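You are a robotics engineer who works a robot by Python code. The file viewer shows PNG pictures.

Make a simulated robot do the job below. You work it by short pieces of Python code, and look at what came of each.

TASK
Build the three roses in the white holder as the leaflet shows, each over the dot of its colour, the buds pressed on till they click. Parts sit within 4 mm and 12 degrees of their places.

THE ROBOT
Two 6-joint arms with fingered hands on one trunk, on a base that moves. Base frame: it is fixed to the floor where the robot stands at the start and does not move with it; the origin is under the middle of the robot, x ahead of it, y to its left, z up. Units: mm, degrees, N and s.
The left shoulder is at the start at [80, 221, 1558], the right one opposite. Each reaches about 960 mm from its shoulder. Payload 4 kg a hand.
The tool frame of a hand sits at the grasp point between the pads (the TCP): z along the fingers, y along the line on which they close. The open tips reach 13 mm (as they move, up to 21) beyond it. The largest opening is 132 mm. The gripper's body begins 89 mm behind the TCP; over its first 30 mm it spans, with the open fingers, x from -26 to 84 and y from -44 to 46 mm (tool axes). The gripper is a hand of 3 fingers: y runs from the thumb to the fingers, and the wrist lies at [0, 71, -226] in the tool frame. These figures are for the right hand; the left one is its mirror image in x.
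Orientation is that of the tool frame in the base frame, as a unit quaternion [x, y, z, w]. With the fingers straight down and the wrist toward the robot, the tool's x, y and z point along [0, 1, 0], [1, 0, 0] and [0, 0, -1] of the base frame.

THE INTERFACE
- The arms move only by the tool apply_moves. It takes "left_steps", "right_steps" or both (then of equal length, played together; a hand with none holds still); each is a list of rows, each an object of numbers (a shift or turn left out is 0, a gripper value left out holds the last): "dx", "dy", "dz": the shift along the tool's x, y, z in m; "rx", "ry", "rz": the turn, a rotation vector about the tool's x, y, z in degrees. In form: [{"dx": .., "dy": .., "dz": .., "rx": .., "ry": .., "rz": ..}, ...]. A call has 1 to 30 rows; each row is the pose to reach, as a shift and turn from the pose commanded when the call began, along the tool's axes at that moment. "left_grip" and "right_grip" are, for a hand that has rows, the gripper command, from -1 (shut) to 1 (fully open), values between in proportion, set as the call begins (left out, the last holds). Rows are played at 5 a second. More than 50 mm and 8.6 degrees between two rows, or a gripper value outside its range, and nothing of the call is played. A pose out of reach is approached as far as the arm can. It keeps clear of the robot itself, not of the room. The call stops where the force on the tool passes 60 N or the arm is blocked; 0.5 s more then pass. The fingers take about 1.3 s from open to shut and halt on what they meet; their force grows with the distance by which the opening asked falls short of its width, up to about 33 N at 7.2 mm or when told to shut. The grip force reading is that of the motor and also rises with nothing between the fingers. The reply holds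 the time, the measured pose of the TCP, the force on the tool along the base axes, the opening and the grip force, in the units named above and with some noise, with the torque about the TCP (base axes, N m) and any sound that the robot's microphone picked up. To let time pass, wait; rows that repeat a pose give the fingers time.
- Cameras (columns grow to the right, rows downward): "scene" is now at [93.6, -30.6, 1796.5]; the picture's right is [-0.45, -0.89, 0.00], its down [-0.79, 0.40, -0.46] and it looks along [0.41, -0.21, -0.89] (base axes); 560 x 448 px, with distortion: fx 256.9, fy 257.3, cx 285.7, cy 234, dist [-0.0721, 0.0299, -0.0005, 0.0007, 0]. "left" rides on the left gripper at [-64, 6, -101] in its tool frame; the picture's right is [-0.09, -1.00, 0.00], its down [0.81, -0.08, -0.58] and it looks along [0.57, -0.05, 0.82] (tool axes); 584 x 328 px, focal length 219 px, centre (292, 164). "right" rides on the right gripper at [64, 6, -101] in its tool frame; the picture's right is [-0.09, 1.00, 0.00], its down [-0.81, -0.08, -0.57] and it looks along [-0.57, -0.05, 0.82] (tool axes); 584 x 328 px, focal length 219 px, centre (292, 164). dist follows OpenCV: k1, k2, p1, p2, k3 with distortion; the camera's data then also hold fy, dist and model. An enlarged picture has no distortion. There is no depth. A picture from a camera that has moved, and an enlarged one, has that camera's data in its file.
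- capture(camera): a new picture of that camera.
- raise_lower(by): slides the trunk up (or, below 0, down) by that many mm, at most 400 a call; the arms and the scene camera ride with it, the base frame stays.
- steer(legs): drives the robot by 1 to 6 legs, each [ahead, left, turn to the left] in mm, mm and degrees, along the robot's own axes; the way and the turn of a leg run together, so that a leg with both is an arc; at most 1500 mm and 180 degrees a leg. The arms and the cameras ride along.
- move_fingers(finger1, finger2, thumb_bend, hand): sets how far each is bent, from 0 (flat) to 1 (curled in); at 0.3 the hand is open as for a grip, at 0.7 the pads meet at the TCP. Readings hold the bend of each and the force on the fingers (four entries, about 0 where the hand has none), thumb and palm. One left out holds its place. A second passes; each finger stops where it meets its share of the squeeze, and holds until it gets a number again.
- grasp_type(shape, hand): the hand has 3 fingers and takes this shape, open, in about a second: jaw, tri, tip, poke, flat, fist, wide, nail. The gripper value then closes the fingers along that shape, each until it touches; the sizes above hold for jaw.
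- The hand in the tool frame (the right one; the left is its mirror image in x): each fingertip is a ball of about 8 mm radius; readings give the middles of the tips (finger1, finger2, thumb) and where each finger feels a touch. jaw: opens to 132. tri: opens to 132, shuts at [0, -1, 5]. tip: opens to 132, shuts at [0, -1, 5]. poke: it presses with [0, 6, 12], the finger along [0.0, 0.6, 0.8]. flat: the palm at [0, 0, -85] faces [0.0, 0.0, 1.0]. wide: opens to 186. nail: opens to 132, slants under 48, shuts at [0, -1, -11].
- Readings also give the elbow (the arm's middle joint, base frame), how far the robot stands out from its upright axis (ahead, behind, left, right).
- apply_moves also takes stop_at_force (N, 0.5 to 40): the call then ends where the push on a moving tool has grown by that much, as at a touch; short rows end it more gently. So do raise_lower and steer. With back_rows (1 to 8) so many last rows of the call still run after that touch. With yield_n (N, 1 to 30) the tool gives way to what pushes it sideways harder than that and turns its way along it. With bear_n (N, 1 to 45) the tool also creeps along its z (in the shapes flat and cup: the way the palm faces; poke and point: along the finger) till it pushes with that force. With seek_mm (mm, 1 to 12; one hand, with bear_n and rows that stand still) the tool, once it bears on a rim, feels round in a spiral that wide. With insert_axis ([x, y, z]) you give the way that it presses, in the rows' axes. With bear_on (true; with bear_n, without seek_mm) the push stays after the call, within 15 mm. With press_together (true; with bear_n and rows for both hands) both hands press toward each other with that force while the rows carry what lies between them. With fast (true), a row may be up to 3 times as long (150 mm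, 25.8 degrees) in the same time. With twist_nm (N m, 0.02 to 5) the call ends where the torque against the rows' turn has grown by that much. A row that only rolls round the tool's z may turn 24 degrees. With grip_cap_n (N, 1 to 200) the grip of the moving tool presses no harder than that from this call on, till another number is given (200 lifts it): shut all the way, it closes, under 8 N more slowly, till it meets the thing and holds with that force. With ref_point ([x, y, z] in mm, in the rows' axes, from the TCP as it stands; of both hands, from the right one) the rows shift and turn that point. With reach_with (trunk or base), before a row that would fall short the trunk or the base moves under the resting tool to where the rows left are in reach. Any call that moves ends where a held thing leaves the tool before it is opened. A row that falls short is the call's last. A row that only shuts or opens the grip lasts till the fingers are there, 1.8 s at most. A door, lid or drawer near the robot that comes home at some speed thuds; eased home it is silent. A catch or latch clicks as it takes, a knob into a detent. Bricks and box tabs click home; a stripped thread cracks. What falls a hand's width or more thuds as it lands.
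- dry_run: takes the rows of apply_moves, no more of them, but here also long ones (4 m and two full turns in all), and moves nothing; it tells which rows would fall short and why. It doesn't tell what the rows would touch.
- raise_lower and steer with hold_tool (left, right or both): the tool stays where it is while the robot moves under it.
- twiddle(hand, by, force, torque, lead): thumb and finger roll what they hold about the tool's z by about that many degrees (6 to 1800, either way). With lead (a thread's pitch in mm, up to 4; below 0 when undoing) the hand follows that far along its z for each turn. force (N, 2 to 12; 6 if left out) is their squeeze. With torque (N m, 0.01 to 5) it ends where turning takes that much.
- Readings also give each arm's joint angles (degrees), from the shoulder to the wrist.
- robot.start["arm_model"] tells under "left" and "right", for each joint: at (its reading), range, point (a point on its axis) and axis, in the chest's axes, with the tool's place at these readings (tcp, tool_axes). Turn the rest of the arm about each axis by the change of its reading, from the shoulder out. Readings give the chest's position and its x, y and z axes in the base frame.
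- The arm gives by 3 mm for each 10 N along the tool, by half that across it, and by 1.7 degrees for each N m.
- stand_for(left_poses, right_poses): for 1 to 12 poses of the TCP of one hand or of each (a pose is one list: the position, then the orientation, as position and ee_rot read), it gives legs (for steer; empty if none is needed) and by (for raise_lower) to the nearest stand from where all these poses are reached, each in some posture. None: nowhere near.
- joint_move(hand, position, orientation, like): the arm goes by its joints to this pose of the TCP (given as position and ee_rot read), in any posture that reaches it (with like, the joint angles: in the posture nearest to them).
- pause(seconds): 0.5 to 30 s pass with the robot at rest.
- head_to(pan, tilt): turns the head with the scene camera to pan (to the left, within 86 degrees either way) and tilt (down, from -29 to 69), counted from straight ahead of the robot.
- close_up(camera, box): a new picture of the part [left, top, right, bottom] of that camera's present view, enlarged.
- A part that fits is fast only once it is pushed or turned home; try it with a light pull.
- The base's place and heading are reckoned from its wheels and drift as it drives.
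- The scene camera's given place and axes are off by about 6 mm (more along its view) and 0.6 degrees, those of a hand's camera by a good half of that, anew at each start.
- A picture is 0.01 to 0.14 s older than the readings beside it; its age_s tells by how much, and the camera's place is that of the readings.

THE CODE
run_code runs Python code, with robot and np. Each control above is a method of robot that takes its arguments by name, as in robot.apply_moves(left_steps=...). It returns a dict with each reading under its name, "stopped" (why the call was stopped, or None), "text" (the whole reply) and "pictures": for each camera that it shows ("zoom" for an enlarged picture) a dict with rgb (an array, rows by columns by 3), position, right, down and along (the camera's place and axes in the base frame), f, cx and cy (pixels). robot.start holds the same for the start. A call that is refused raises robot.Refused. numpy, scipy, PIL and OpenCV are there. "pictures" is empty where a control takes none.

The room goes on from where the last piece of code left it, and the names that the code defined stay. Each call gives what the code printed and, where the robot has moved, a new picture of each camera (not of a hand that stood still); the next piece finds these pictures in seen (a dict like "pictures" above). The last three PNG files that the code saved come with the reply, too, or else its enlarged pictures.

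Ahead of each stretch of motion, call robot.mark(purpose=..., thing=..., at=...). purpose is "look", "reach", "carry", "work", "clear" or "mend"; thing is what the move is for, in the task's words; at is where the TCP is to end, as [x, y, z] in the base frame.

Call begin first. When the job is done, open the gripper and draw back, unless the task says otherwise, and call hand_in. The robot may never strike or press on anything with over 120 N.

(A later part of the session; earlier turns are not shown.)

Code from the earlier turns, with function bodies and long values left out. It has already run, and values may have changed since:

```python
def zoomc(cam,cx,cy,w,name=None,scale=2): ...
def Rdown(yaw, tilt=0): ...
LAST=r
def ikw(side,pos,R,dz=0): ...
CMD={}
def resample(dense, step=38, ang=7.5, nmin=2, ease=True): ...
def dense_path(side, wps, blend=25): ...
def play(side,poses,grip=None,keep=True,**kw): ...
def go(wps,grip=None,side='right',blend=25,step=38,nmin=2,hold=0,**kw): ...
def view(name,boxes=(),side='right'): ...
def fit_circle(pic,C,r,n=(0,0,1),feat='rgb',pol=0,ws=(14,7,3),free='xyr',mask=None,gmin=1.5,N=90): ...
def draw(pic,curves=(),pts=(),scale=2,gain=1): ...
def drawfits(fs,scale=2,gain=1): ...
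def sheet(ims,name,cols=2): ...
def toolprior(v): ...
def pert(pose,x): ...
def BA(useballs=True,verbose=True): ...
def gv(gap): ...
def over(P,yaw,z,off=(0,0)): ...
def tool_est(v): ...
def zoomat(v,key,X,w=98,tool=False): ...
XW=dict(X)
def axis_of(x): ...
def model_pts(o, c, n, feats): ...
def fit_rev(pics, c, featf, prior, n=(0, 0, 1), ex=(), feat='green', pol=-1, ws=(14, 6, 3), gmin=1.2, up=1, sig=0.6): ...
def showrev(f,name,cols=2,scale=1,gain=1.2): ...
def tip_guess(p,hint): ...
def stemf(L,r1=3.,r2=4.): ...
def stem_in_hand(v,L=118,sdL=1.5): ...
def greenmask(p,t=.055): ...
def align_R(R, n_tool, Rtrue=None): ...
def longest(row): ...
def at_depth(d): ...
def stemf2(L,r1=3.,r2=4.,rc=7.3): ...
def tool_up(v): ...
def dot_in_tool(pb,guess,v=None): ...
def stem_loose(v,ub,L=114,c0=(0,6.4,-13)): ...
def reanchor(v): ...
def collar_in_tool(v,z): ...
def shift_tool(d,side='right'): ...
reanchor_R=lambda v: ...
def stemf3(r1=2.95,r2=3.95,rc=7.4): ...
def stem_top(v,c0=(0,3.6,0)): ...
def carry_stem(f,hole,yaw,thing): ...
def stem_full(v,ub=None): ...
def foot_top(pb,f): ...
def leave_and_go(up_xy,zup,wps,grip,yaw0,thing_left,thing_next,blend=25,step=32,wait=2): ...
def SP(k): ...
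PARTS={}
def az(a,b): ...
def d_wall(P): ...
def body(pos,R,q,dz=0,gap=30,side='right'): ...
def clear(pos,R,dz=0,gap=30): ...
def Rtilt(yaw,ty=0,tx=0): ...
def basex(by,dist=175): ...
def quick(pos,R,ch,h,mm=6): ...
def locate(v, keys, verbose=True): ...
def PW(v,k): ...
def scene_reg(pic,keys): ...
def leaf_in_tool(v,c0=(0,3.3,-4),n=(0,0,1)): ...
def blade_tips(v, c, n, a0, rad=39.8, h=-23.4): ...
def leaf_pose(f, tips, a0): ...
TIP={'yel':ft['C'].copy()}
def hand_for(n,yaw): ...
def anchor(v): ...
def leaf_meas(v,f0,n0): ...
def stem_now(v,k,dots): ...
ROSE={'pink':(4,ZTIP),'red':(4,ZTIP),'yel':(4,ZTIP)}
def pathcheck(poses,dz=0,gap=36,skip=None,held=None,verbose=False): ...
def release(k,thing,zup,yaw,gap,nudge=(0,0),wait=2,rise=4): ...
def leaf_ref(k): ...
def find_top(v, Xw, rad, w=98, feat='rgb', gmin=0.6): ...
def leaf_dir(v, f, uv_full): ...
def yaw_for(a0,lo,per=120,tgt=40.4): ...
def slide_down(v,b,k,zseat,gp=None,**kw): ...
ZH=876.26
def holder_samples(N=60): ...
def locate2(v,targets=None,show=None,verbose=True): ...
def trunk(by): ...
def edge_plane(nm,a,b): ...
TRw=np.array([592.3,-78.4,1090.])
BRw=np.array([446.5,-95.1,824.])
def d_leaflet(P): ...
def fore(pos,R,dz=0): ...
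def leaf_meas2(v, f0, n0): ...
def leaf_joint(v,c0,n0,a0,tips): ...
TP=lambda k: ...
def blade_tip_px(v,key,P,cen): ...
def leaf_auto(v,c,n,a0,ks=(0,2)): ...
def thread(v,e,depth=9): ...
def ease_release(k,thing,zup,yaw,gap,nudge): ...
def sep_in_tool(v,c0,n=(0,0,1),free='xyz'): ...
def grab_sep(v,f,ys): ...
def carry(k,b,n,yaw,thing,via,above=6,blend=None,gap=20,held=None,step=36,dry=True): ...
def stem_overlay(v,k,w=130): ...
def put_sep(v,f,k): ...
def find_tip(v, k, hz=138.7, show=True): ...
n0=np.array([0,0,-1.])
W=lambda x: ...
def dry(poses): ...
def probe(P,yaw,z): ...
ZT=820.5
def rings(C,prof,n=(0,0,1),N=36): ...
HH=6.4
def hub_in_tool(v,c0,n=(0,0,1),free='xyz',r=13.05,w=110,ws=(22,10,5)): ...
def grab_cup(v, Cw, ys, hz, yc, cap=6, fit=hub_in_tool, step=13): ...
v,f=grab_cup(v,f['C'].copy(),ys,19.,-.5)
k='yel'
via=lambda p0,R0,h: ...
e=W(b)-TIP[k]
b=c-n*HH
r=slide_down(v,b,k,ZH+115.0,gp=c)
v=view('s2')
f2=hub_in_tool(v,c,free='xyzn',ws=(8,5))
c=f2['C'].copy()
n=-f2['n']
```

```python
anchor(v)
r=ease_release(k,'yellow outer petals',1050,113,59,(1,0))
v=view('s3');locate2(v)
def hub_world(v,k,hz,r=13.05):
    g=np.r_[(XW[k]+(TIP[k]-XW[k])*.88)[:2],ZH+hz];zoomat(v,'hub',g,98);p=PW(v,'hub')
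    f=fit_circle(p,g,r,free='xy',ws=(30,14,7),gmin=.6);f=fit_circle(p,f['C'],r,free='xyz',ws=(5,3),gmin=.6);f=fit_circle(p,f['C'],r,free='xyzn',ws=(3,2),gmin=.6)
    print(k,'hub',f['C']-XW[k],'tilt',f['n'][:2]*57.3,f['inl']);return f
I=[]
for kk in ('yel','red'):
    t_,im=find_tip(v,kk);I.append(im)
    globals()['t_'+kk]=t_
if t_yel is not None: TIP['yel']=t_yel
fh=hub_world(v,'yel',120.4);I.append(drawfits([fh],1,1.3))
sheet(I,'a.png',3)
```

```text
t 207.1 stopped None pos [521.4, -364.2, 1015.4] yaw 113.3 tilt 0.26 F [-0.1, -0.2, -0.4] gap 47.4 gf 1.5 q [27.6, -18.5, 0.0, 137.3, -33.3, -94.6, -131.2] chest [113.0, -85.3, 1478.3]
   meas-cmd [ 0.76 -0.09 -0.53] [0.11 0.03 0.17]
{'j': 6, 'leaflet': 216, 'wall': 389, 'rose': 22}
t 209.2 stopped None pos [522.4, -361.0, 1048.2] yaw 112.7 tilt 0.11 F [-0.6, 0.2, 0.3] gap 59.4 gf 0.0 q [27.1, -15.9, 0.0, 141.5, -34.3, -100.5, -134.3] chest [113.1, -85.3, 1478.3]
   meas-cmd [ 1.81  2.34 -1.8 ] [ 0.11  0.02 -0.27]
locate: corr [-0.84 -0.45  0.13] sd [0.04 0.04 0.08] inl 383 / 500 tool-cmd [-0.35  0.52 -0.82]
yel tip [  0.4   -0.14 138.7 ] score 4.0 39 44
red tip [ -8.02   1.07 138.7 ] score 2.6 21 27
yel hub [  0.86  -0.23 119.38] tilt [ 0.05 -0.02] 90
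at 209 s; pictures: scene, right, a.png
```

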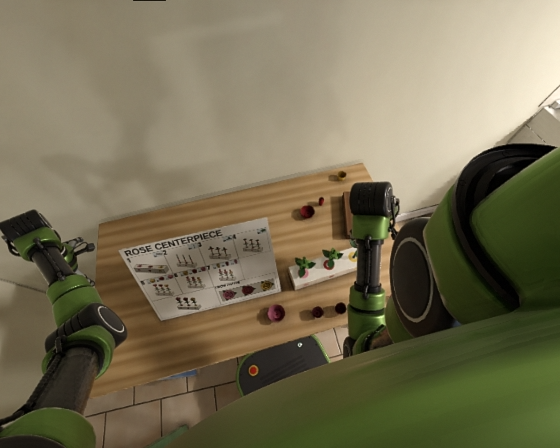

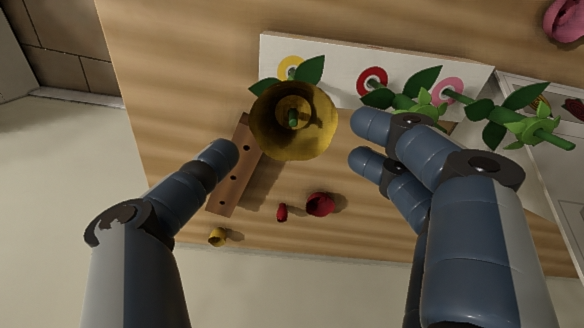

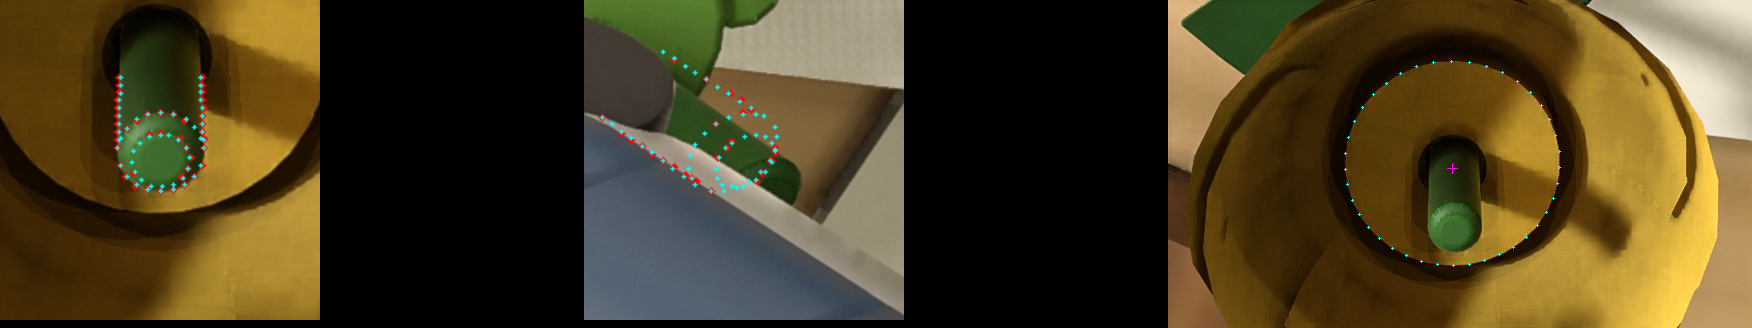

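```python
anchor(v);ROSE['yel']=(26,1020.)
def hover_hub(v,Xw,r=13.05):
    v['tool']=tool_est(v);zoomat(v,'hub',Xw,98);p=PW(v,'hub')
    f=fit_circle(p,Xw,r,free='xy',ws=(26,14,7),gmin=.6);f=fit_circle(p,f['C'],r,free='xyz',ws=(5,3,2),gmin=.6)
    print('hub at',f['C'],'off',f['C']-Xw,f['inl'],round(f['rms'],2));return f
Y=np.r_[744.8,-238.6,826.7];ys=125
hv=over(Y,ys,ZT+25+36,(0,0))
ps=resample(dense_path('right',[(np.r_[610,-335,1050],117),(np.r_[738,-245,935],ys),hv],blend=[55,35]),step=40)
print(len(ps),pathcheck(ps,gap=68),dry(ps))
assert dry(ps).startswith('every')
robot.mark(purpose='reach',thing='red outer petals',at=[745,-239,ZT+25])
r=play('right',ps,grip=gv(68),grip_cap_n=6)
v=view('routh');f=hover_hub(v,Y)
zoomat(v,'rbud',PARTS['rbud']-[0,0,18],150);p=PW(v,'rbud');C=np.r_[PARTS['rbud'][:2],ZT];VRB=v
sheet([drawfits([f],1,1.3),draw(p,rings(C,[(8,0),(12,28),(9,40)],N=20),[],1,1.5)],'a.png')
```

```text
10 {'j': 8, 'leaflet': 81, 'wall': 150, 'rose': 17} every row is in reach
t 211.7 stopped None pos [746.4, -237.4, 881.4] yaw 124.9 tilt 0.32 F [0.3, 0.4, -0.1] gap 68.5 gf 0.1 q [8.5, 10.7, 0.0, 84.2, -37.0, -78.6, -111.6] chest [113.5, -84.4, 1478.3]
   meas-cmd [ 1.6  1.2 -0.1] [-0.15 -0.29 -0.09]
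hub at [ 745.47 -238.33  825.94] off [ 0.67  0.27 -0.76] 90 0.2
at 212 s; pictures: scene, right, a.png
```

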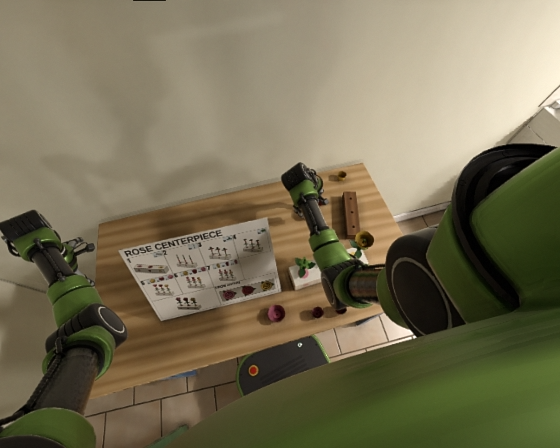

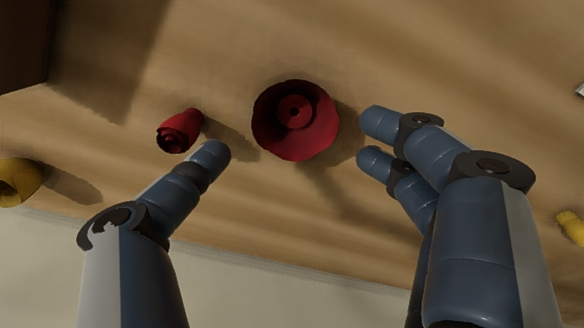

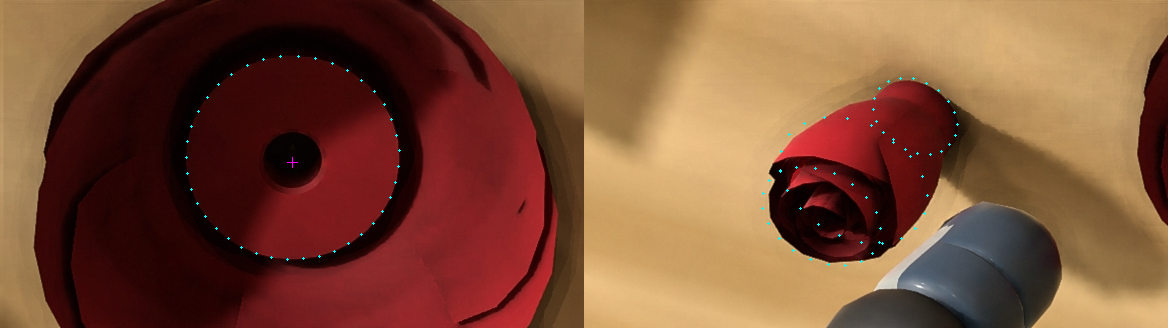

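```python
Cw=f['C'].copy();anchor(v)
OBST={'rbud':(788.6,-302.4,12.5,861),'ybud':(708,64,12.5,861),'pbud':(370.3,-474.7,12.5,861),'yin':(911,-418,20,852),'pin':(353.9,-206,20,852),'rin':(356.3,-284.3,20,852),'pout':(369.7,-71.6,29,850)}
def obst(poses,gap,skip=(),dz=0):
    w=(999,'')
    for p,R in poses:
        q,m=ikw('right',p,R,dz);S=body(p,R,q,dz,gap)
        for kk,(x,y,rr,zt) in OBST.items():
            if kk in skip: continue
            d=(np.hypot(np.maximum(np.hypot(S[:,0]-x,S[:,1]-y)-rr,0),np.maximum(S[:,2]-zt,0))-S[:,3]).min()
            if d<w[0]: w=(round(d,1),kk)
    return w
for yaw in (85,95,125,150,155,160,165):
    g=over(Cw,yaw,Cw[2]+19.5);print(yaw,obst([g],68),clear(*g,0,68))
ys=160
ps=resample(dense_path('right',[over(Cw,ys-6,868),over(Cw,ys,Cw[2]+19.5)],blend=9),step=13,ang=7.5)
print([obst([x],68) for x in ps],pathcheck(ps,gap=68),dry(ps))
```

```text
85 (np.float64(24.1), 'rbud') (19, 78, 'fore', 122, 'wrist')
95 (np.float64(14.1), 'rbud') (24, 76, 'fore', 135, 'wrist')
125 (np.float64(-5.2), 'rbud') (42, 80, 'fore', 149, 'palm')
150 (np.float64(11.3), 'rbud') (39, 95, 'fore', 132, 'thumb')
155 (np.float64(16.2), 'rbud') (32, 99, 'fore', 129, 'thumb')
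160 (np.float64(21.2), 'rbud') (26, 104, 'fore', 126, 'thumb')
165 (np.float64(26.2), 'rbud') (19, 108, 'fore', 123, 'thumb')
[(np.float64(17.4), 'rbud'), (np.float64(17.3), 'rbud'), (np.float64(18.1), 'rbud'), (np.float64(19.5), 'rbud'), (np.float64(19.9), 'rbud'), (np.float64(20.1), 'rbud'), (np.float64(21.2), 'rbud')] {'j': 26, 'leaflet': 82, 'wall': 126, 'rose': 20} every row is in reach
at 212 s; pictures: scene
```

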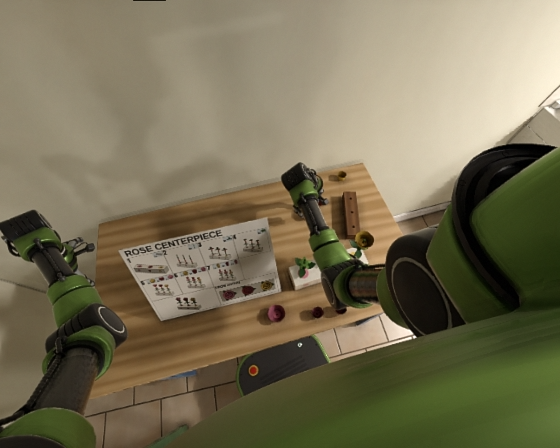

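```python
def close_on(want,cap=6,fit=hub_in_tool,lim=4.5):
    want=np.array(want,float)
    v=view('e1');f=fit(v,want+[0,0,.5]);I=[drawfits([f],1,1.4)]
    d=f['C']-want;print('d',d,LAST['right_force'])
    if f['inl']>45 and np.linalg.norm(d)<lim:
        r=play('right',[shift_tool(d*.85)]*6,grip=-1,grip_cap_n=cap)
        print(r['right_finger forces'],r.get('right_touch'),r['right_fingertips'])
        v=view('e2');f=fit(v,want,free='xyzn');I.append(drawfits([f],1,1.4))
    sheet(I,'a.png');return v,f
ys=156
ps=resample(dense_path('right',[over(Cw,ys-6,868),over(Cw,ys,Cw[2]+19.5)],blend=9),step=13,ang=7.5)
print(obst(ps,68),pathcheck(ps,gap=68))
r=play('right',ps)
v,f=close_on([0,0,19])
```

```text
(np.float64(16.1), 'rbud') {'j': 31, 'leaflet': 81, 'wall': 128, 'rose': 21}
t 213.5 stopped None pos [745.2, -238.8, 845.1] yaw 155.9 tilt 0.26 F [0.3, 0.5, 0.2] gap 68.5 gf 0.0 q [11.9, 6.5, 0.0, 83.5, -24.1, -56.8, -140.9] chest [113.3, -84.5, 1478.3]
   meas-cmd [-0.27 -0.47 -0.34] [-0.25 -0.03 -0.08]
hub [-1.89 -0.21 18.81] up [-0. -0.] 90 0.25
d [-1.89 -0.21 -0.19] [0.3, 0.5, 0.2]
t 215.0 stopped None pos [748.1, -237.2, 845.8] yaw 155.8 tilt 0.26 F [0.1, -0.5, 0.9] gap 47.6 gf 6.2 q [11.7, 6.8, 0.0, 83.2, -24.3, -56.9, -140.7] chest [113.4, -84.5, 1478.3]
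   meas-cmd [ 1.82 -0.26  0.19] [-0.25 -0.03 -0.24]
[2.3, 2.6, 0.2, 0.1, 5.2, 0.1] [[8.3, 26.7, 3.1], [-10.3, 27.6, 3.5], [0.2, -25.0, 1.9]] [[12.1, 31.7, 5.8], [-11.7, 32.1, 5.6], [0.2, -31.8, 4.3]]
hub [-0.27  0.13 19.83] up [1.45 0.54] 90 0.23
at 215 s; pictures: scene, right, a.png
```

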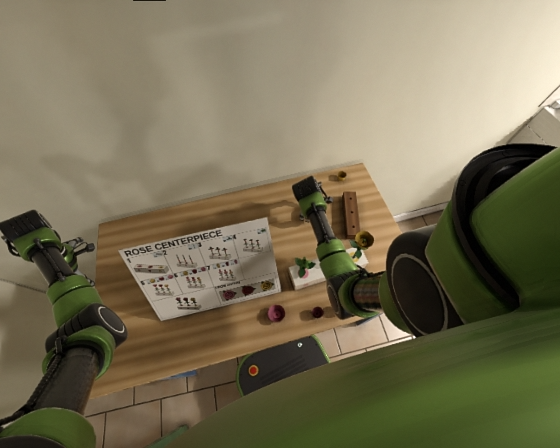

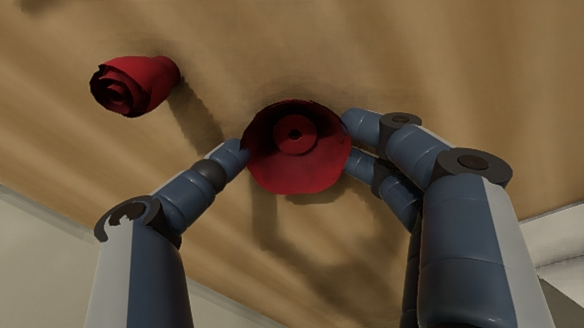

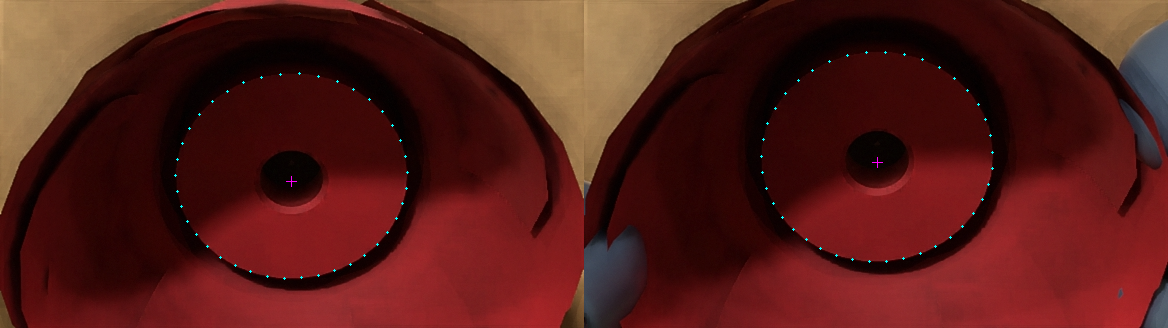

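```python
c=f['C'].copy();n=-f['n'];b=c-n*HH;k='red';reanchor(v)
v['tool']=tool_est(v);zoomat(v,'rbud',PARTS['rbud']-[0,0,18],170);VRB2=v
robot.mark(purpose='carry',thing='red outer petals',at=list(TIP[k]+[0,0,32]))
r=trunk(84)
via=lambda p0,R0,h:[(p0+[-25,-3,45],R0),(np.r_[590,-260,1058],142),(h[0]+[0,0,9],h[1])]
r=carry(k,b,n0,138,'red outer petals',via,blend=[35,45,10],held=[(0,0,8,30),(0,0,14,22)],gap=46,step=38)
v=view('routc');locate2(v)
f2=hub_in_tool(v,c,free='xyzn',ws=(8,5))
c=f2['C'].copy();n=-f2['n'];b=c-n*HH
e=W(b)-TIP[k];print('e',e)
sheet([drawfits([f2],1,1.4),stem_overlay(v,k)],'a.png')
```

```text
t 216.8 stopped None pos [747.5, -237.8, 929.4] yaw 155.9 tilt 0.26 F [0.5, -0.6, -0.3] gap 47.5 gf 6.1 q [11.6, 6.8, 0.0, 83.2, -24.3, -56.9, -140.6] chest [113.8, -85.0, 1561.9]
   meas-cmd [ 0.23 -0.3  -0.48] left [588.7, 538.8, 1037.6] [-815.0, 25.0]
10 {'j': 11, 'leaflet': 116, 'wall': 139, 'rose': 42}
t 219.3 stopped None pos [495.5, -268.2, 1047.3] yaw 138.1 tilt 0.00 F [-0.7, 0.0, 0.5] gap 47.3 gf 6.1 q [5.2, -29.6, 0.0, 135.3, -32.7, -82.1, -125.9] chest [113.5, -84.8, 1561.6]
   meas-cmd [-0.9  -2.44  0.11] [0.   0.   0.05]
[2.5, 2.8, 0.0, 0.0, 5.4, 0.0] [[7.3, 26.8, 2.9], [-9.6, 27.2, 3.0], [-0.4, -24.4, 1.8]] [[12.1, 31.7, 5.8], [-11.7, 32.1, 5.6], [0.2, -31.8, 4.3]]
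locate: corr [-1.44 -1.22  0.05] sd [0.05 0.03 0.15] inl 294 / 327 tool-cmd [-2.09 -2.65 -0.27]
hub [-0.36  0.23 19.96] up [1.37 0.19] 90 0.23
e [-2.13 -2.51  5.6 ]
at 219 s; pictures: scene, right, left, a.png
```

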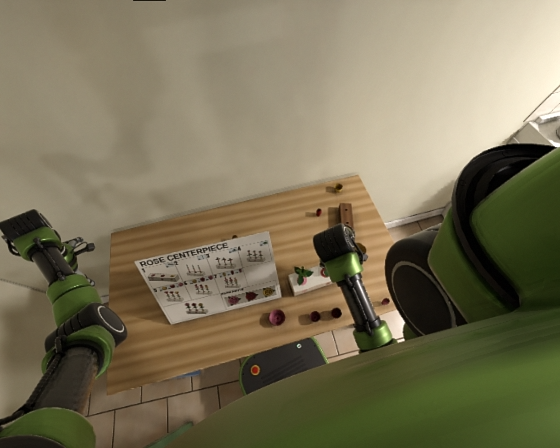

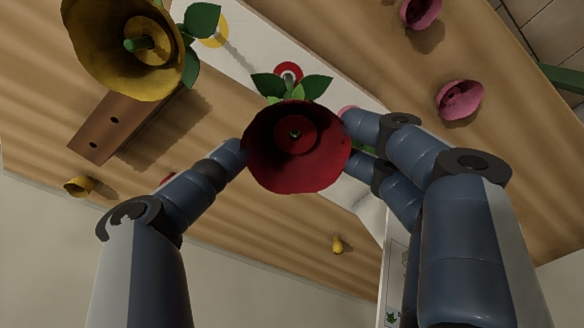

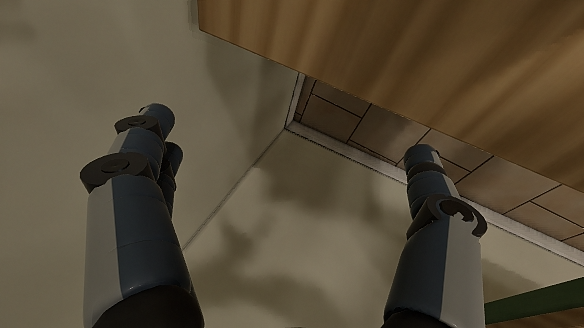

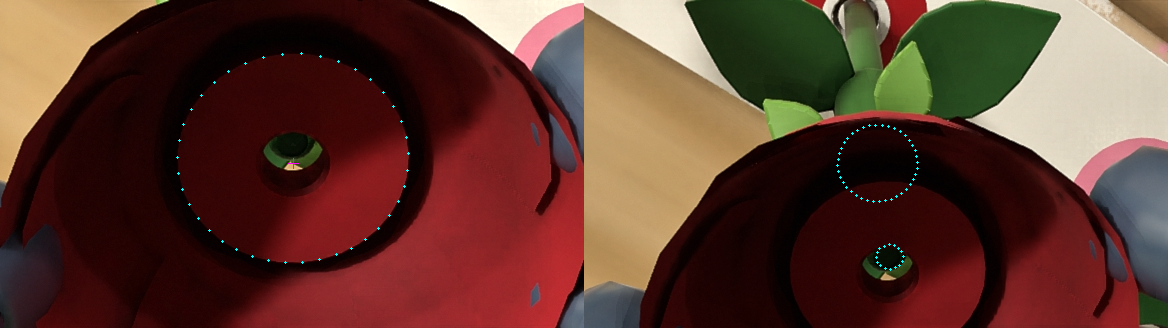

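```python
def put_cup(v,c,b,k,zseat,fit=hub_in_tool,hh=HH):
    Wv=lambda x:v['tool'][0]+v['tool'][1]@x
    anchor(v);e=Wv(b)-TIP[k]
    r=thread(v,e,7);print(r['right_finger forces'])
    v=view('s1');locate2(v);c0=c
    f2=fit(v,c,free='xyzn',ws=(8,5));c=f2['C'].copy();n=-f2['n'];b=c-n*hh;e=Wv(b)-TIP[k]
    print('bore-tip',e);I=[drawfits([f2],1,1.5)]
    if r['stopped'] is None and e[2]<-4.5 and np.hypot(*e[:2])<2.2 and np.linalg.norm(c-c0)<.8:
        r=slide_down(v,b,k,zseat,gp=c);print(r['right_finger forces'])
        v=view('s2');locate2(v)
        f2=fit(v,c,free='xyzn',ws=(8,5));c=f2['C'].copy();print('top-dot',Wv(c)-XW[k]);I.append(drawfits([f2],1,1.5))
    sheet(I,'a.png');return v,c
v,c=put_cup(v,c,b,k,ZH+114.3)
```

```text
t 220.9 stopped None pos [498.2, -264.3, 1035.3] yaw 138.1 tilt 0.00 F [-0.1, 0.5, -0.3] gap 47.3 gf 6.3 q [4.6, -29.3, 0.0, 133.1, -33.1, -80.8, -124.4] chest [113.2, -84.8, 1561.6]
   meas-cmd [1.76 1.6  0.98] [0.03 0.03 0.05]
[2.5, 2.8, 0.1, 0.0, 5.3, 0.0]
locate: corr [-0.98 -0.48 -0.27] sd [0.05 0.03 0.14] inl 299 / 325 tool-cmd [0.31 0.4  0.24]
hub [-0.36  0.22 19.96] up [1.41 0.08] 90 0.22
bore-tip [ 0.33  0.42 -6.76]
slide [ 5.68 -4.94  0.  ] 17.6352486736821
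t 222.5 stopped None pos [504.2, -269.1, 1018.3] yaw 138.1 tilt 0.00 F [0.6, 0.0, -0.6] gap 47.3 gf 5.9 q [6.2, -29.0, 0.0, 130.0, -32.7, -77.7, -124.2] chest [113.2, -84.8, 1561.6]
   meas-cmd [2.08 1.74 1.62] [0.03 0.03 0.05]
[2.6, 2.8, 0.1, 0.0, 5.3, 0.0]
locate: corr [-1.83  0.2   1.03] sd [0.06 0.03 0.18] inl 227 / 278 tool-cmd [-0.92  1.04  1.46]
hub [-0.39  0.21 20.  ] up [1.38 0.11] 90 0.22
top-dot [ -1.22   0.65 121.89]
at 222 s; pictures: scene, right, a.png
```

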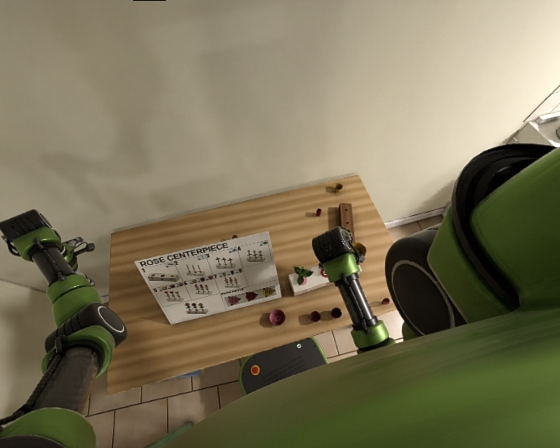

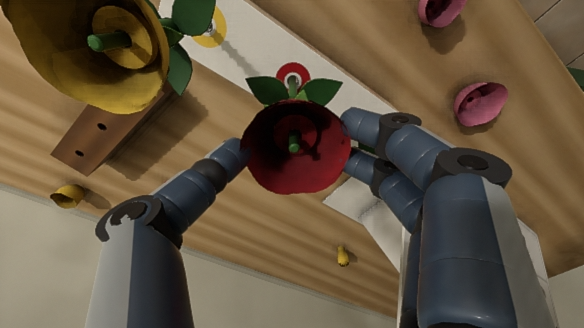

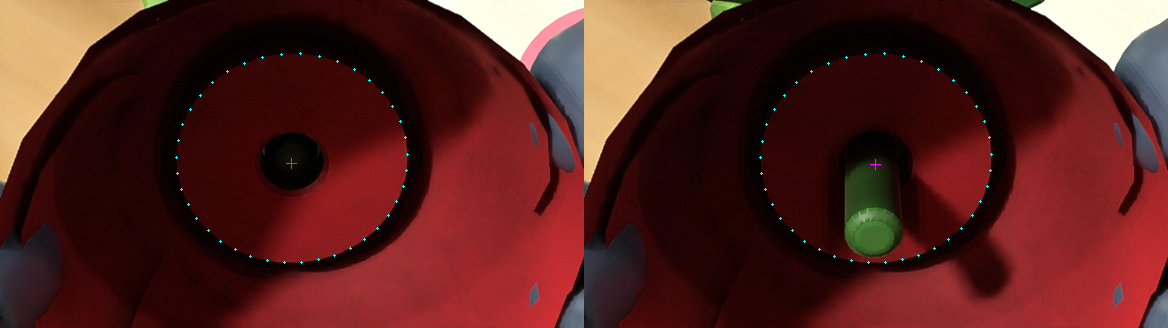

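```python
def settle_release(v,c,k,hz,thing,zup,yaw,gap):
    d=XW[k]+[0,0,hz]-(v['tool'][0]+v['tool'][1]@c);d=np.clip(d,-2.5,[2.5,2.5,0]);print('settle',d)
    p0,R0=CMD['right'];off=v['tool'][0]-p0
    r=play('right',[(p0+d*.9,R0)]*2,grip=-1,grip_cap_n=1)
    CMD['right'][0]=CMD['right'][0]+off
    return release(k,thing,zup,yaw,gap,nudge=(0,0),wait=1)
r=settle_release(v,c,k,120.,'red outer petals',1052,140,60)
v=view('s3');locate2(v)
t_,im=find_tip(v,'red');TIP['red']=t_
fh=hub_world(v,'red',120)
sheet([im,drawfits([fh],1,1.5)],'a.png',2)
```

```text
settle [ 1.22 -0.65 -1.89]
t 223.4 stopped None pos [503.3, -269.2, 1016.5] yaw 138.1 tilt 0.00 F [0.4, -0.9, -0.1] gap 47.3 gf 0.9 q [6.5, -28.8, 0.0, 129.6, -32.7, -77.3, -124.4] chest [113.1, -84.9, 1561.6]
   meas-cmd [0.08 2.22 1.52] [0.03 0.03 0.05]
{'j': 12, 'leaflet': 149, 'wall': 386, 'rose': 20}
t 225.6 stopped None pos [504.9, -269.0, 1052.2] yaw 140.0 tilt 0.00 F [-0.2, 0.7, 0.4] gap 61.2 gf 0.0 q [6.8, -28.1, 0.0, 135.3, -31.1, -81.5, -129.7] chest [113.3, -84.8, 1561.6]
   meas-cmd [2.37 1.02 0.2 ] [-0.   -0.   -0.05]
locate: corr [ 0.05 -1.   -0.4 ] sd [0.04 0.03 0.14] inl 350 / 415 tool-cmd [ 1.61 -0.29 -0.45]
red tip [  0.51  -0.69 138.7 ] score 3.9 40 47
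red hub [  1.18  -0.67 118.76] tilt [ 0.02 -0.05] 90
at 226 s; pictures: scene, right, a.png
```

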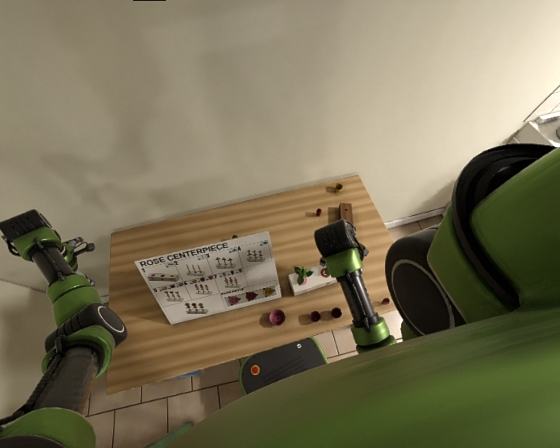

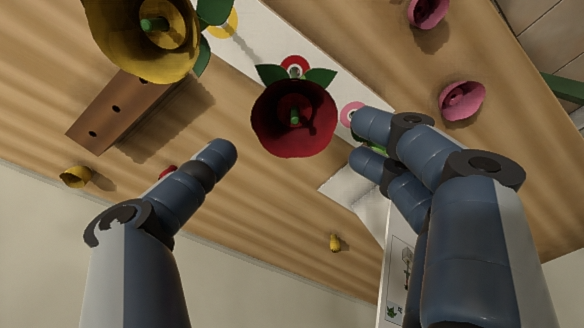

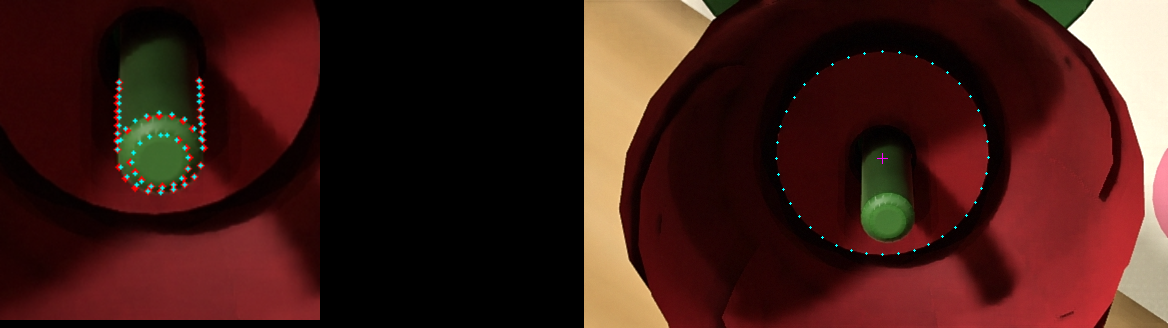

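```python
anchor(v);ROSE['red']=(26,1020.)
Y=np.r_[369.7,-71.6,826.7]
print(BRw,TRw)
for ys in (125,135,145,155):
    print(ys,[clear(*over(Y,ys,z),0,68) for z in (845,882,930)])
ys=142;hv=over(Y,ys,ZT+25+36,(0,0))
for wp in ([(np.r_[450,-165,1050],146),(np.r_[392,-100,1010],146),(np.r_[371,-73,925],ys)],
           [(np.r_[440,-205,1048],146),(np.r_[392,-130,990],146),(np.r_[371,-75,915],ys)],
           [(np.r_[470,-150,1050],150),(np.r_[405,-85,1010],150),(np.r_[371,-72,925],ys)]):
    ps=resample(dense_path('right',wp+[hv],blend=[40,40,25]),step=38)
    print(len(ps),pathcheck(ps,gap=68),obst(ps,68,('pout',)),dry(ps))
```

```text
[446.5 -95.1 824. ] [ 592.3  -78.4 1090. ]
125 [(13, 47, 'thumb', 496, 'palm'), (8, 64, 'thumb', 496, 'palm'), (1, 87, 'thumb', 496, 'palm')]
135 [(17, 40, 'thumb', 491, 'thumb'), (12, 57, 'thumb', 491, 'thumb'), (6, 80, 'thumb', 491, 'thumb')]
145 [(23, 32, 'thumb', 483, 'thumb'), (18, 50, 'thumb', 483, 'thumb'), (12, 73, 'thumb', 483, 'thumb')]
155 [(28, 26, 'thumb', 476, 'thumb'), (24, 44, 'thumb', 476, 'thumb'), (18, 67, 'thumb', 476, 'thumb')]
11 {'j': 8, 'leaflet': 51, 'wall': 388, 'rose': 16} (np.float64(93.1), 'pin') every row is in reach
10 {'j': 10, 'leaflet': 51, 'wall': 394, 'rose': 13} (np.float64(93.1), 'pin') every row is in reach
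11 {'j': 10, 'leaflet': 51, 'wall': 384, 'rose': 18} (np.float64(93.1), 'pin') every row is in reach
at 226 s; pictures: scene
```

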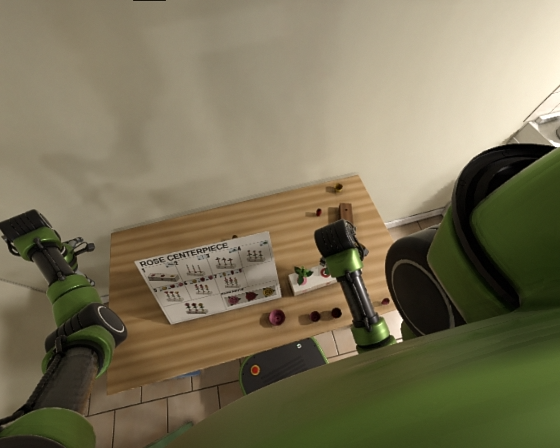

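```python
robot.mark(purpose='reach',thing='pink outer petals',at=[370,-72,ZT+25])
r=play('right',ps,grip=gv(68),grip_cap_n=6)
v=view('pouth');f=hover_hub(v,Y)
sheet([drawfits([f],1,1.3)],'a.png',1)
```

```text
t 228.3 stopped None pos [370.7, -68.8, 882.2] yaw 142.1 tilt 0.16 F [-0.1, 0.1, 1.1] gap 69.3 gf 0.0 q [-58.1, -18.9, 0.0, 100.5, -36.1, -99.5, -64.6] chest [113.4, -84.4, 1561.6]
   meas-cmd [1.  2.8 0.7] [-0.15  0.05  0.05]
hub at [371.49 -70.71 825.93] off [ 1.79  0.89 -0.77] 90 0.22
at 228 s; pictures: scene, right, a.png
```

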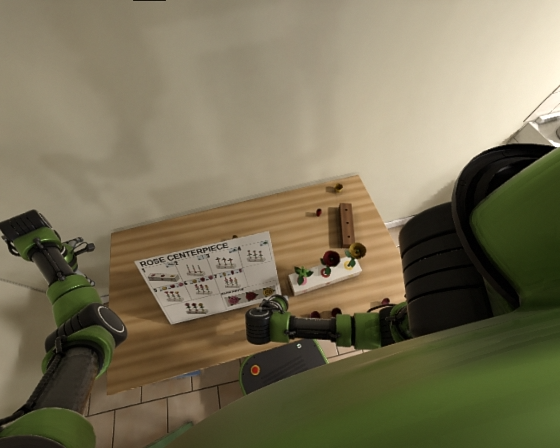

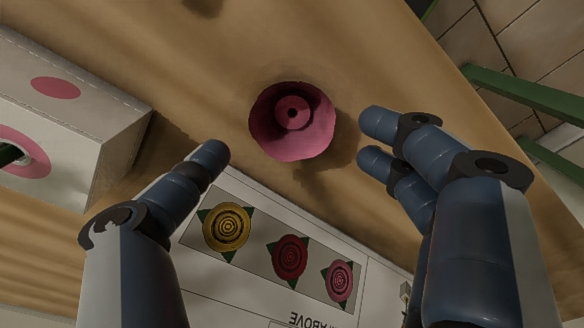

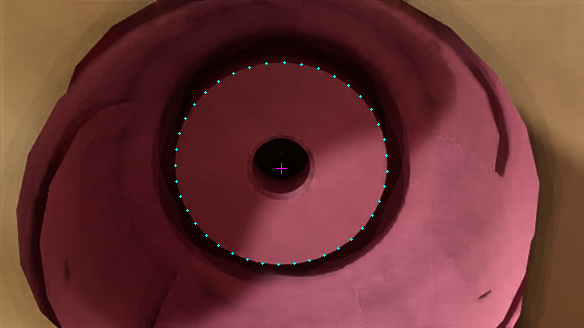

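```python
zl=zoomc('right',270,250,220,'b.png',2)
zl2=zoomc('right',226,227,98,'c.png',2)
sp=zoomc('scene',325,265,95,'a.png',2)
```

```text
at 228 s; pictures: b.png, c.png, a.png
```

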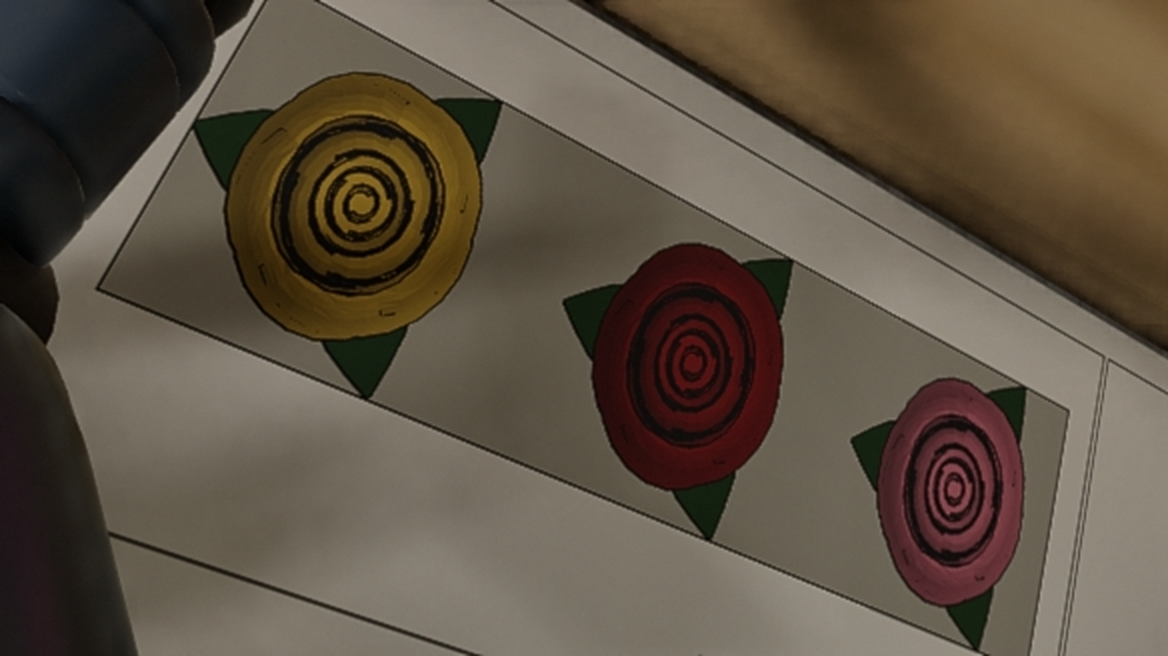

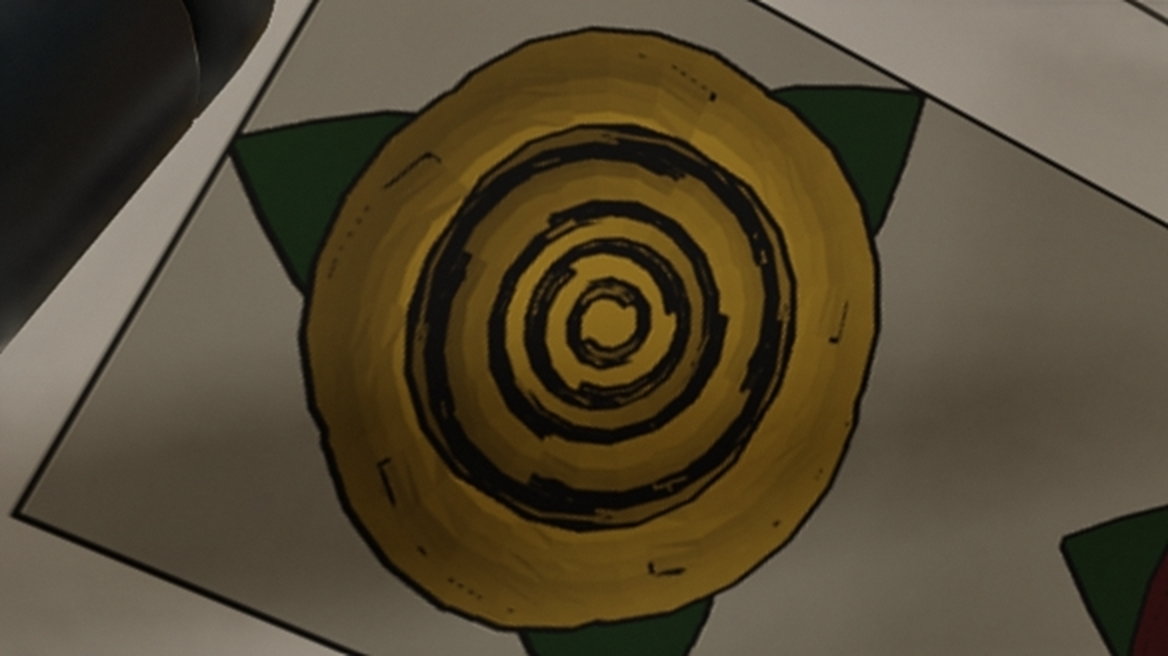

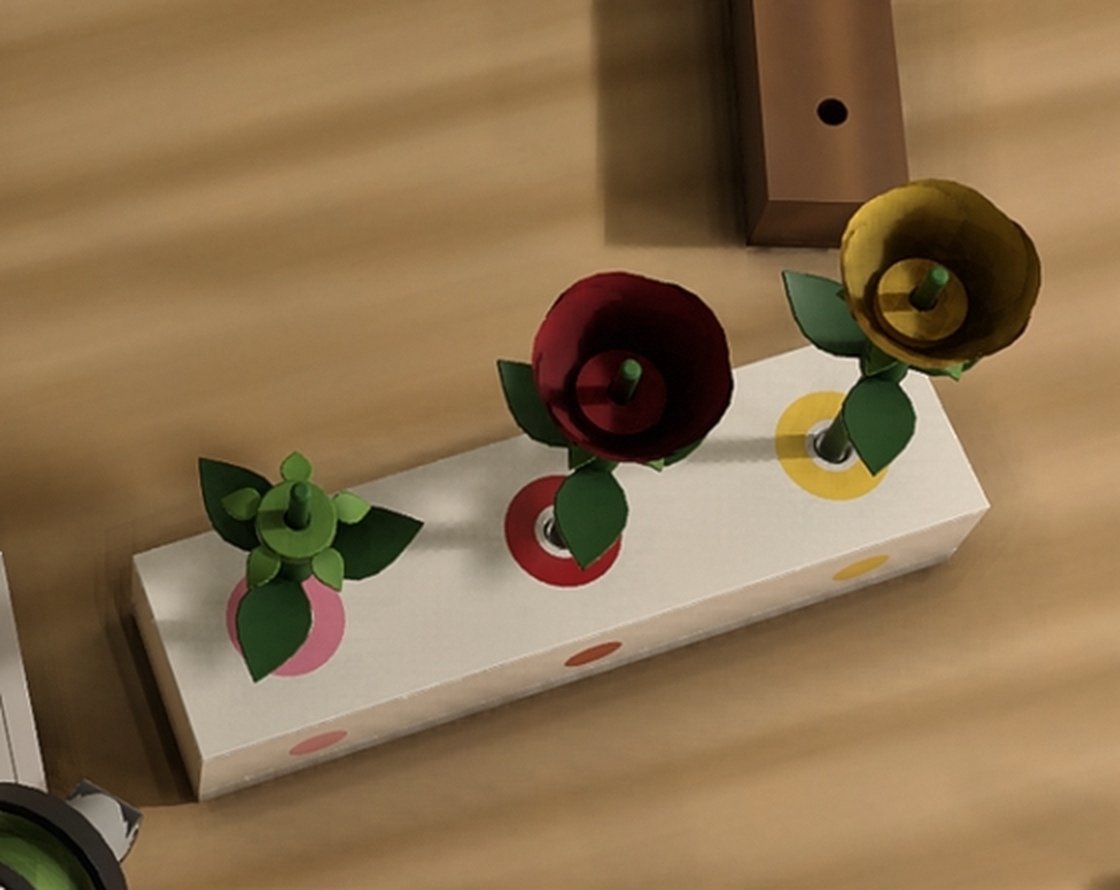

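```python
Cw=f['C'].copy();anchor(v)
r=go([over(Cw,ys,Cw[2]+19.5)],step=13)
v,f=close_on([0,0,19])
```

```text
t 229.5 stopped None pos [370.7, -69.2, 848.0] yaw 142.0 tilt 0.16 F [0.6, 0.2, -0.6] gap 69.3 gf 0.0 q [-57.8, -17.6, 0.0, 93.4, -35.7, -94.3, -61.3] chest [113.3, -84.6, 1561.6]
   meas-cmd [-0.79  1.51  2.57] [ 0.15 -0.05 -0.05]
hub [-0.61 -0.49 20.37] up [-0. -0.] 90 0.24
d [-0.61 -0.49  1.37] [0.6, 0.2, -0.6]
t 231.1 stopped None pos [371.8, -70.6, 844.5] yaw 142.0 tilt 0.16 F [-0.4, -0.4, -0.5] gap 46.1 gf 5.8 q [-57.5, -17.5, 0.0, 93.0, -35.7, -93.9, -61.3] chest [113.3, -84.5, 1561.6]
   meas-cmd [-0.34 -0.05  0.24] [ 0.15 -0.05 -0.05]
[2.8, 2.3, 0.0, 0.0, 5.2, 0.0] [[10.8, 26.3, 2.7], [-8.2, 26.1, 3.9], [0.9, -25.3, 1.8]] [[11.9, 30.5, 5.2], [-11.5, 31.4, 5.0], [-0.4, -31.5, 4.1]]
hub [-1.12 -0.3  18.43] up [1.55 0.63] 90 0.23
at 231 s; pictures: scene, right, a.png
```

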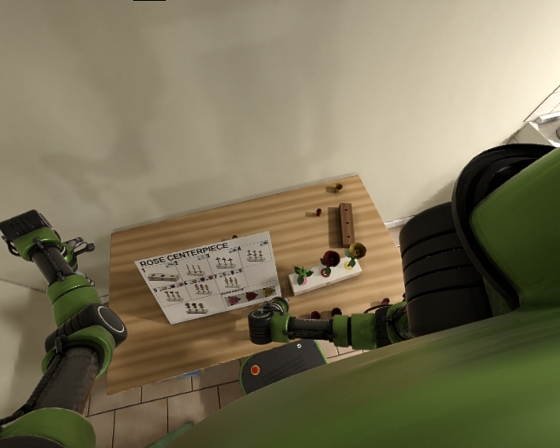

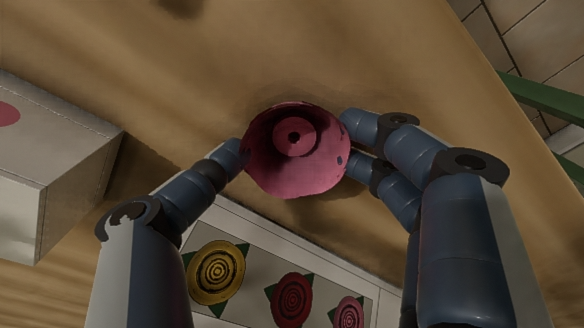

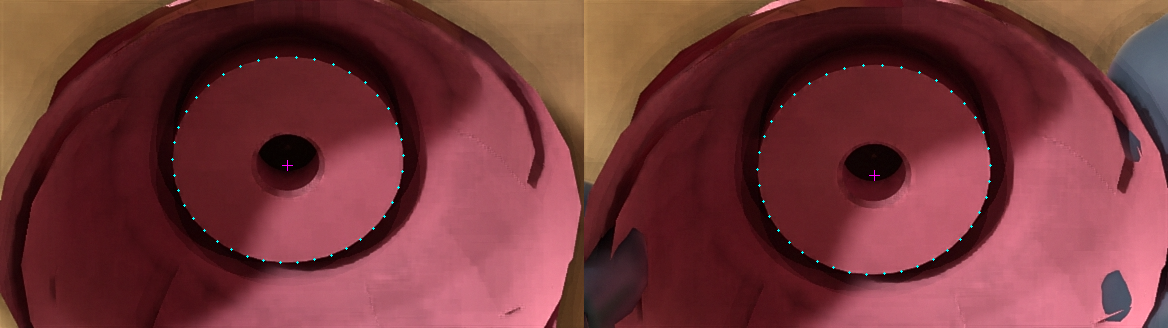

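```python
c=f['C'].copy();n=-f['n'];b=c-n*HH;k='pink';reanchor(v)
via=lambda p0,R0,h:[(p0+[0,0,80],R0),(np.r_[402,-88,1020],150),(np.r_[452,-145,1058],150),(h[0]+[0,0,10],h[1])]
yaw=148;Rn=Rdown(yaw);h=(TIP[k]+[0,0,7]-Rn@b,Rn)
dd=dense_path('right',via(*CMD['right'],h)+[h],blend=[35,35,25,10])
print(min((round(np.hypot(max(np.hypot(*(p+R@b-TIP[k])[:2])-31,0),max((p+R@b)[2]-1015,0)),1)) for p,R in dd))
r=carry(k,b,n0,yaw,'pink outer petals',via,above=7,blend=[35,35,25,10],held=[(0,0,8,30),(0,0,14,22)],gap=46,step=36)
v=view('poutc');locate2(v)
f2=hub_in_tool(v,c,free='xyzn',ws=(8,5))
c=f2['C'].copy();n=-f2['n'];b=c-n*HH
e=W(b)-TIP[k];print('e',e)
sheet([drawfits([f2],1,1.4),stem_overlay(v,k)],'a.png')
```

```text
7.0
10 {'j': 9, 'leaflet': 47, 'wall': 391, 'rose': 41}
t 233.6 stopped None pos [479.1, -175.1, 1045.5] yaw 148.4 tilt 0.23 F [-0.1, -1.1, -0.3] gap 46.1 gf 6.7 q [-19.4, -26.7, 0.0, 133.4, -37.2, -91.1, -115.4] chest [113.4, -84.8, 1561.6]
   meas-cmd [ 0.57 -1.14 -1.29] [-0.11  0.2   0.41]
[2.8, 2.3, 0.1, 0.0, 5.2, 0.1] [[9.3, 26.3, 2.9], [-7.6, 25.7, 2.9], [0.9, -24.3, 3.0]] [[11.9, 30.5, 5.2], [-11.5, 31.4, 5.0], [-0.4, -31.5, 4.1]]
locate: corr [-2.03 -1.6   0.38] sd [0.06 0.04 0.2 ] inl 274 / 300 tool-cmd [-1.75 -2.71 -0.69]
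hub [-1.36 -0.27 18.44] up [2.11 0.6 ] 90 0.2
e [-1.67 -2.45  6.3 ]
at 234 s; pictures: scene, right, a.png
```

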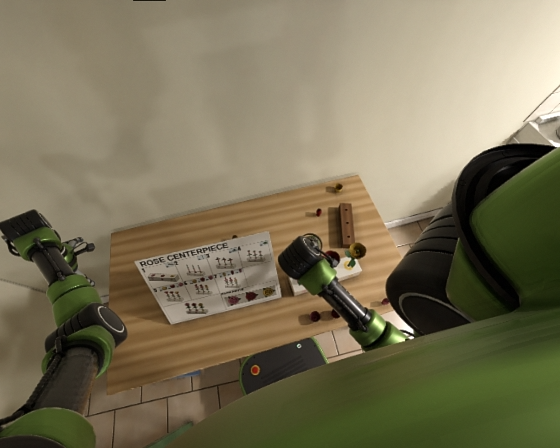

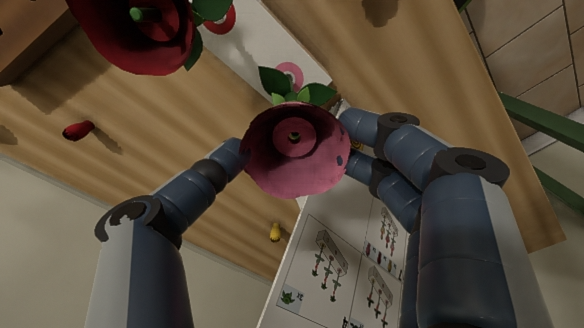

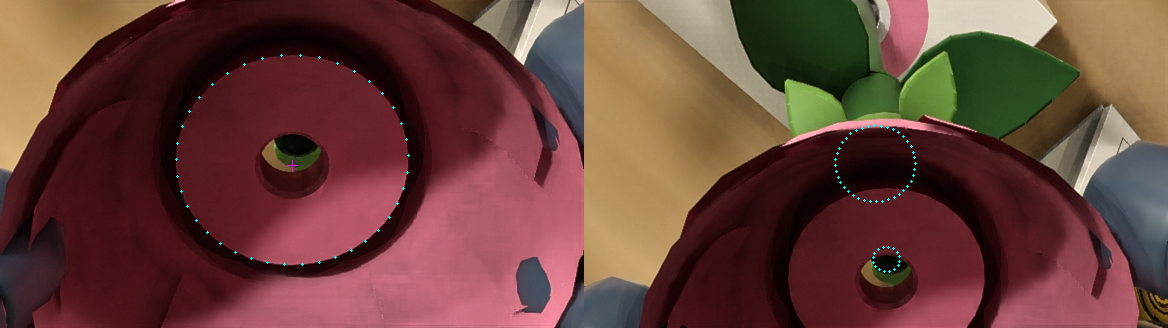

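```python
v,c=put_cup(v,c,b,k,ZH+113.6)
```

```text
t 235.3 stopped None pos [481.1, -171.4, 1034.3] yaw 148.4 tilt 0.11 F [1.1, -0.2, -0.6] gap 46.1 gf 5.8 q [-20.0, -26.5, 0.0, 131.3, -37.4, -89.8, -113.7] chest [113.3, -84.8, 1561.6]
   meas-cmd [2.64 2.82 1.5 ] [-0.02 -0.01  0.24]
[2.9, 2.3, 0.1, 0.0, 5.1, 0.0]
locate: corr [-1.66 -0.26  1.04] sd [0.06 0.04 0.18] inl 274 / 293 tool-cmd [-0.03  1.01  1.61]
hub [-1.36 -0.27 18.42] up [2.07 0.62] 90 0.21
bore-tip [-0.04  1.01 -5.37]
slide [ 6.13 -4.51  0.  ] 19.731262541609226
t 236.8 stopped None pos [486.7, -175.9, 1013.7] yaw 148.4 tilt 0.23 F [0.3, 0.3, 0.4] gap 46.1 gf 5.8 q [-18.0, -26.5, 0.0, 128.0, -37.0, -86.1, -113.3] chest [113.3, -84.8, 1561.6]
   meas-cmd [2.11 2.83 0.63] [-0.08  0.09  0.24]
[2.8, 2.3, 0.0, 0.1, 5.0, 0.0]
locate: corr [-1.5  -0.26  1.42] sd [0.05 0.03 0.16] inl 262 / 280 tool-cmd [0.09 1.24 1.79]
hub [-1.33 -0.27 18.35] up [1.91 0.67] 89 0.24
top-dot [  0.09   0.2  120.24]
at 237 s; pictures: scene, right, a.png
```

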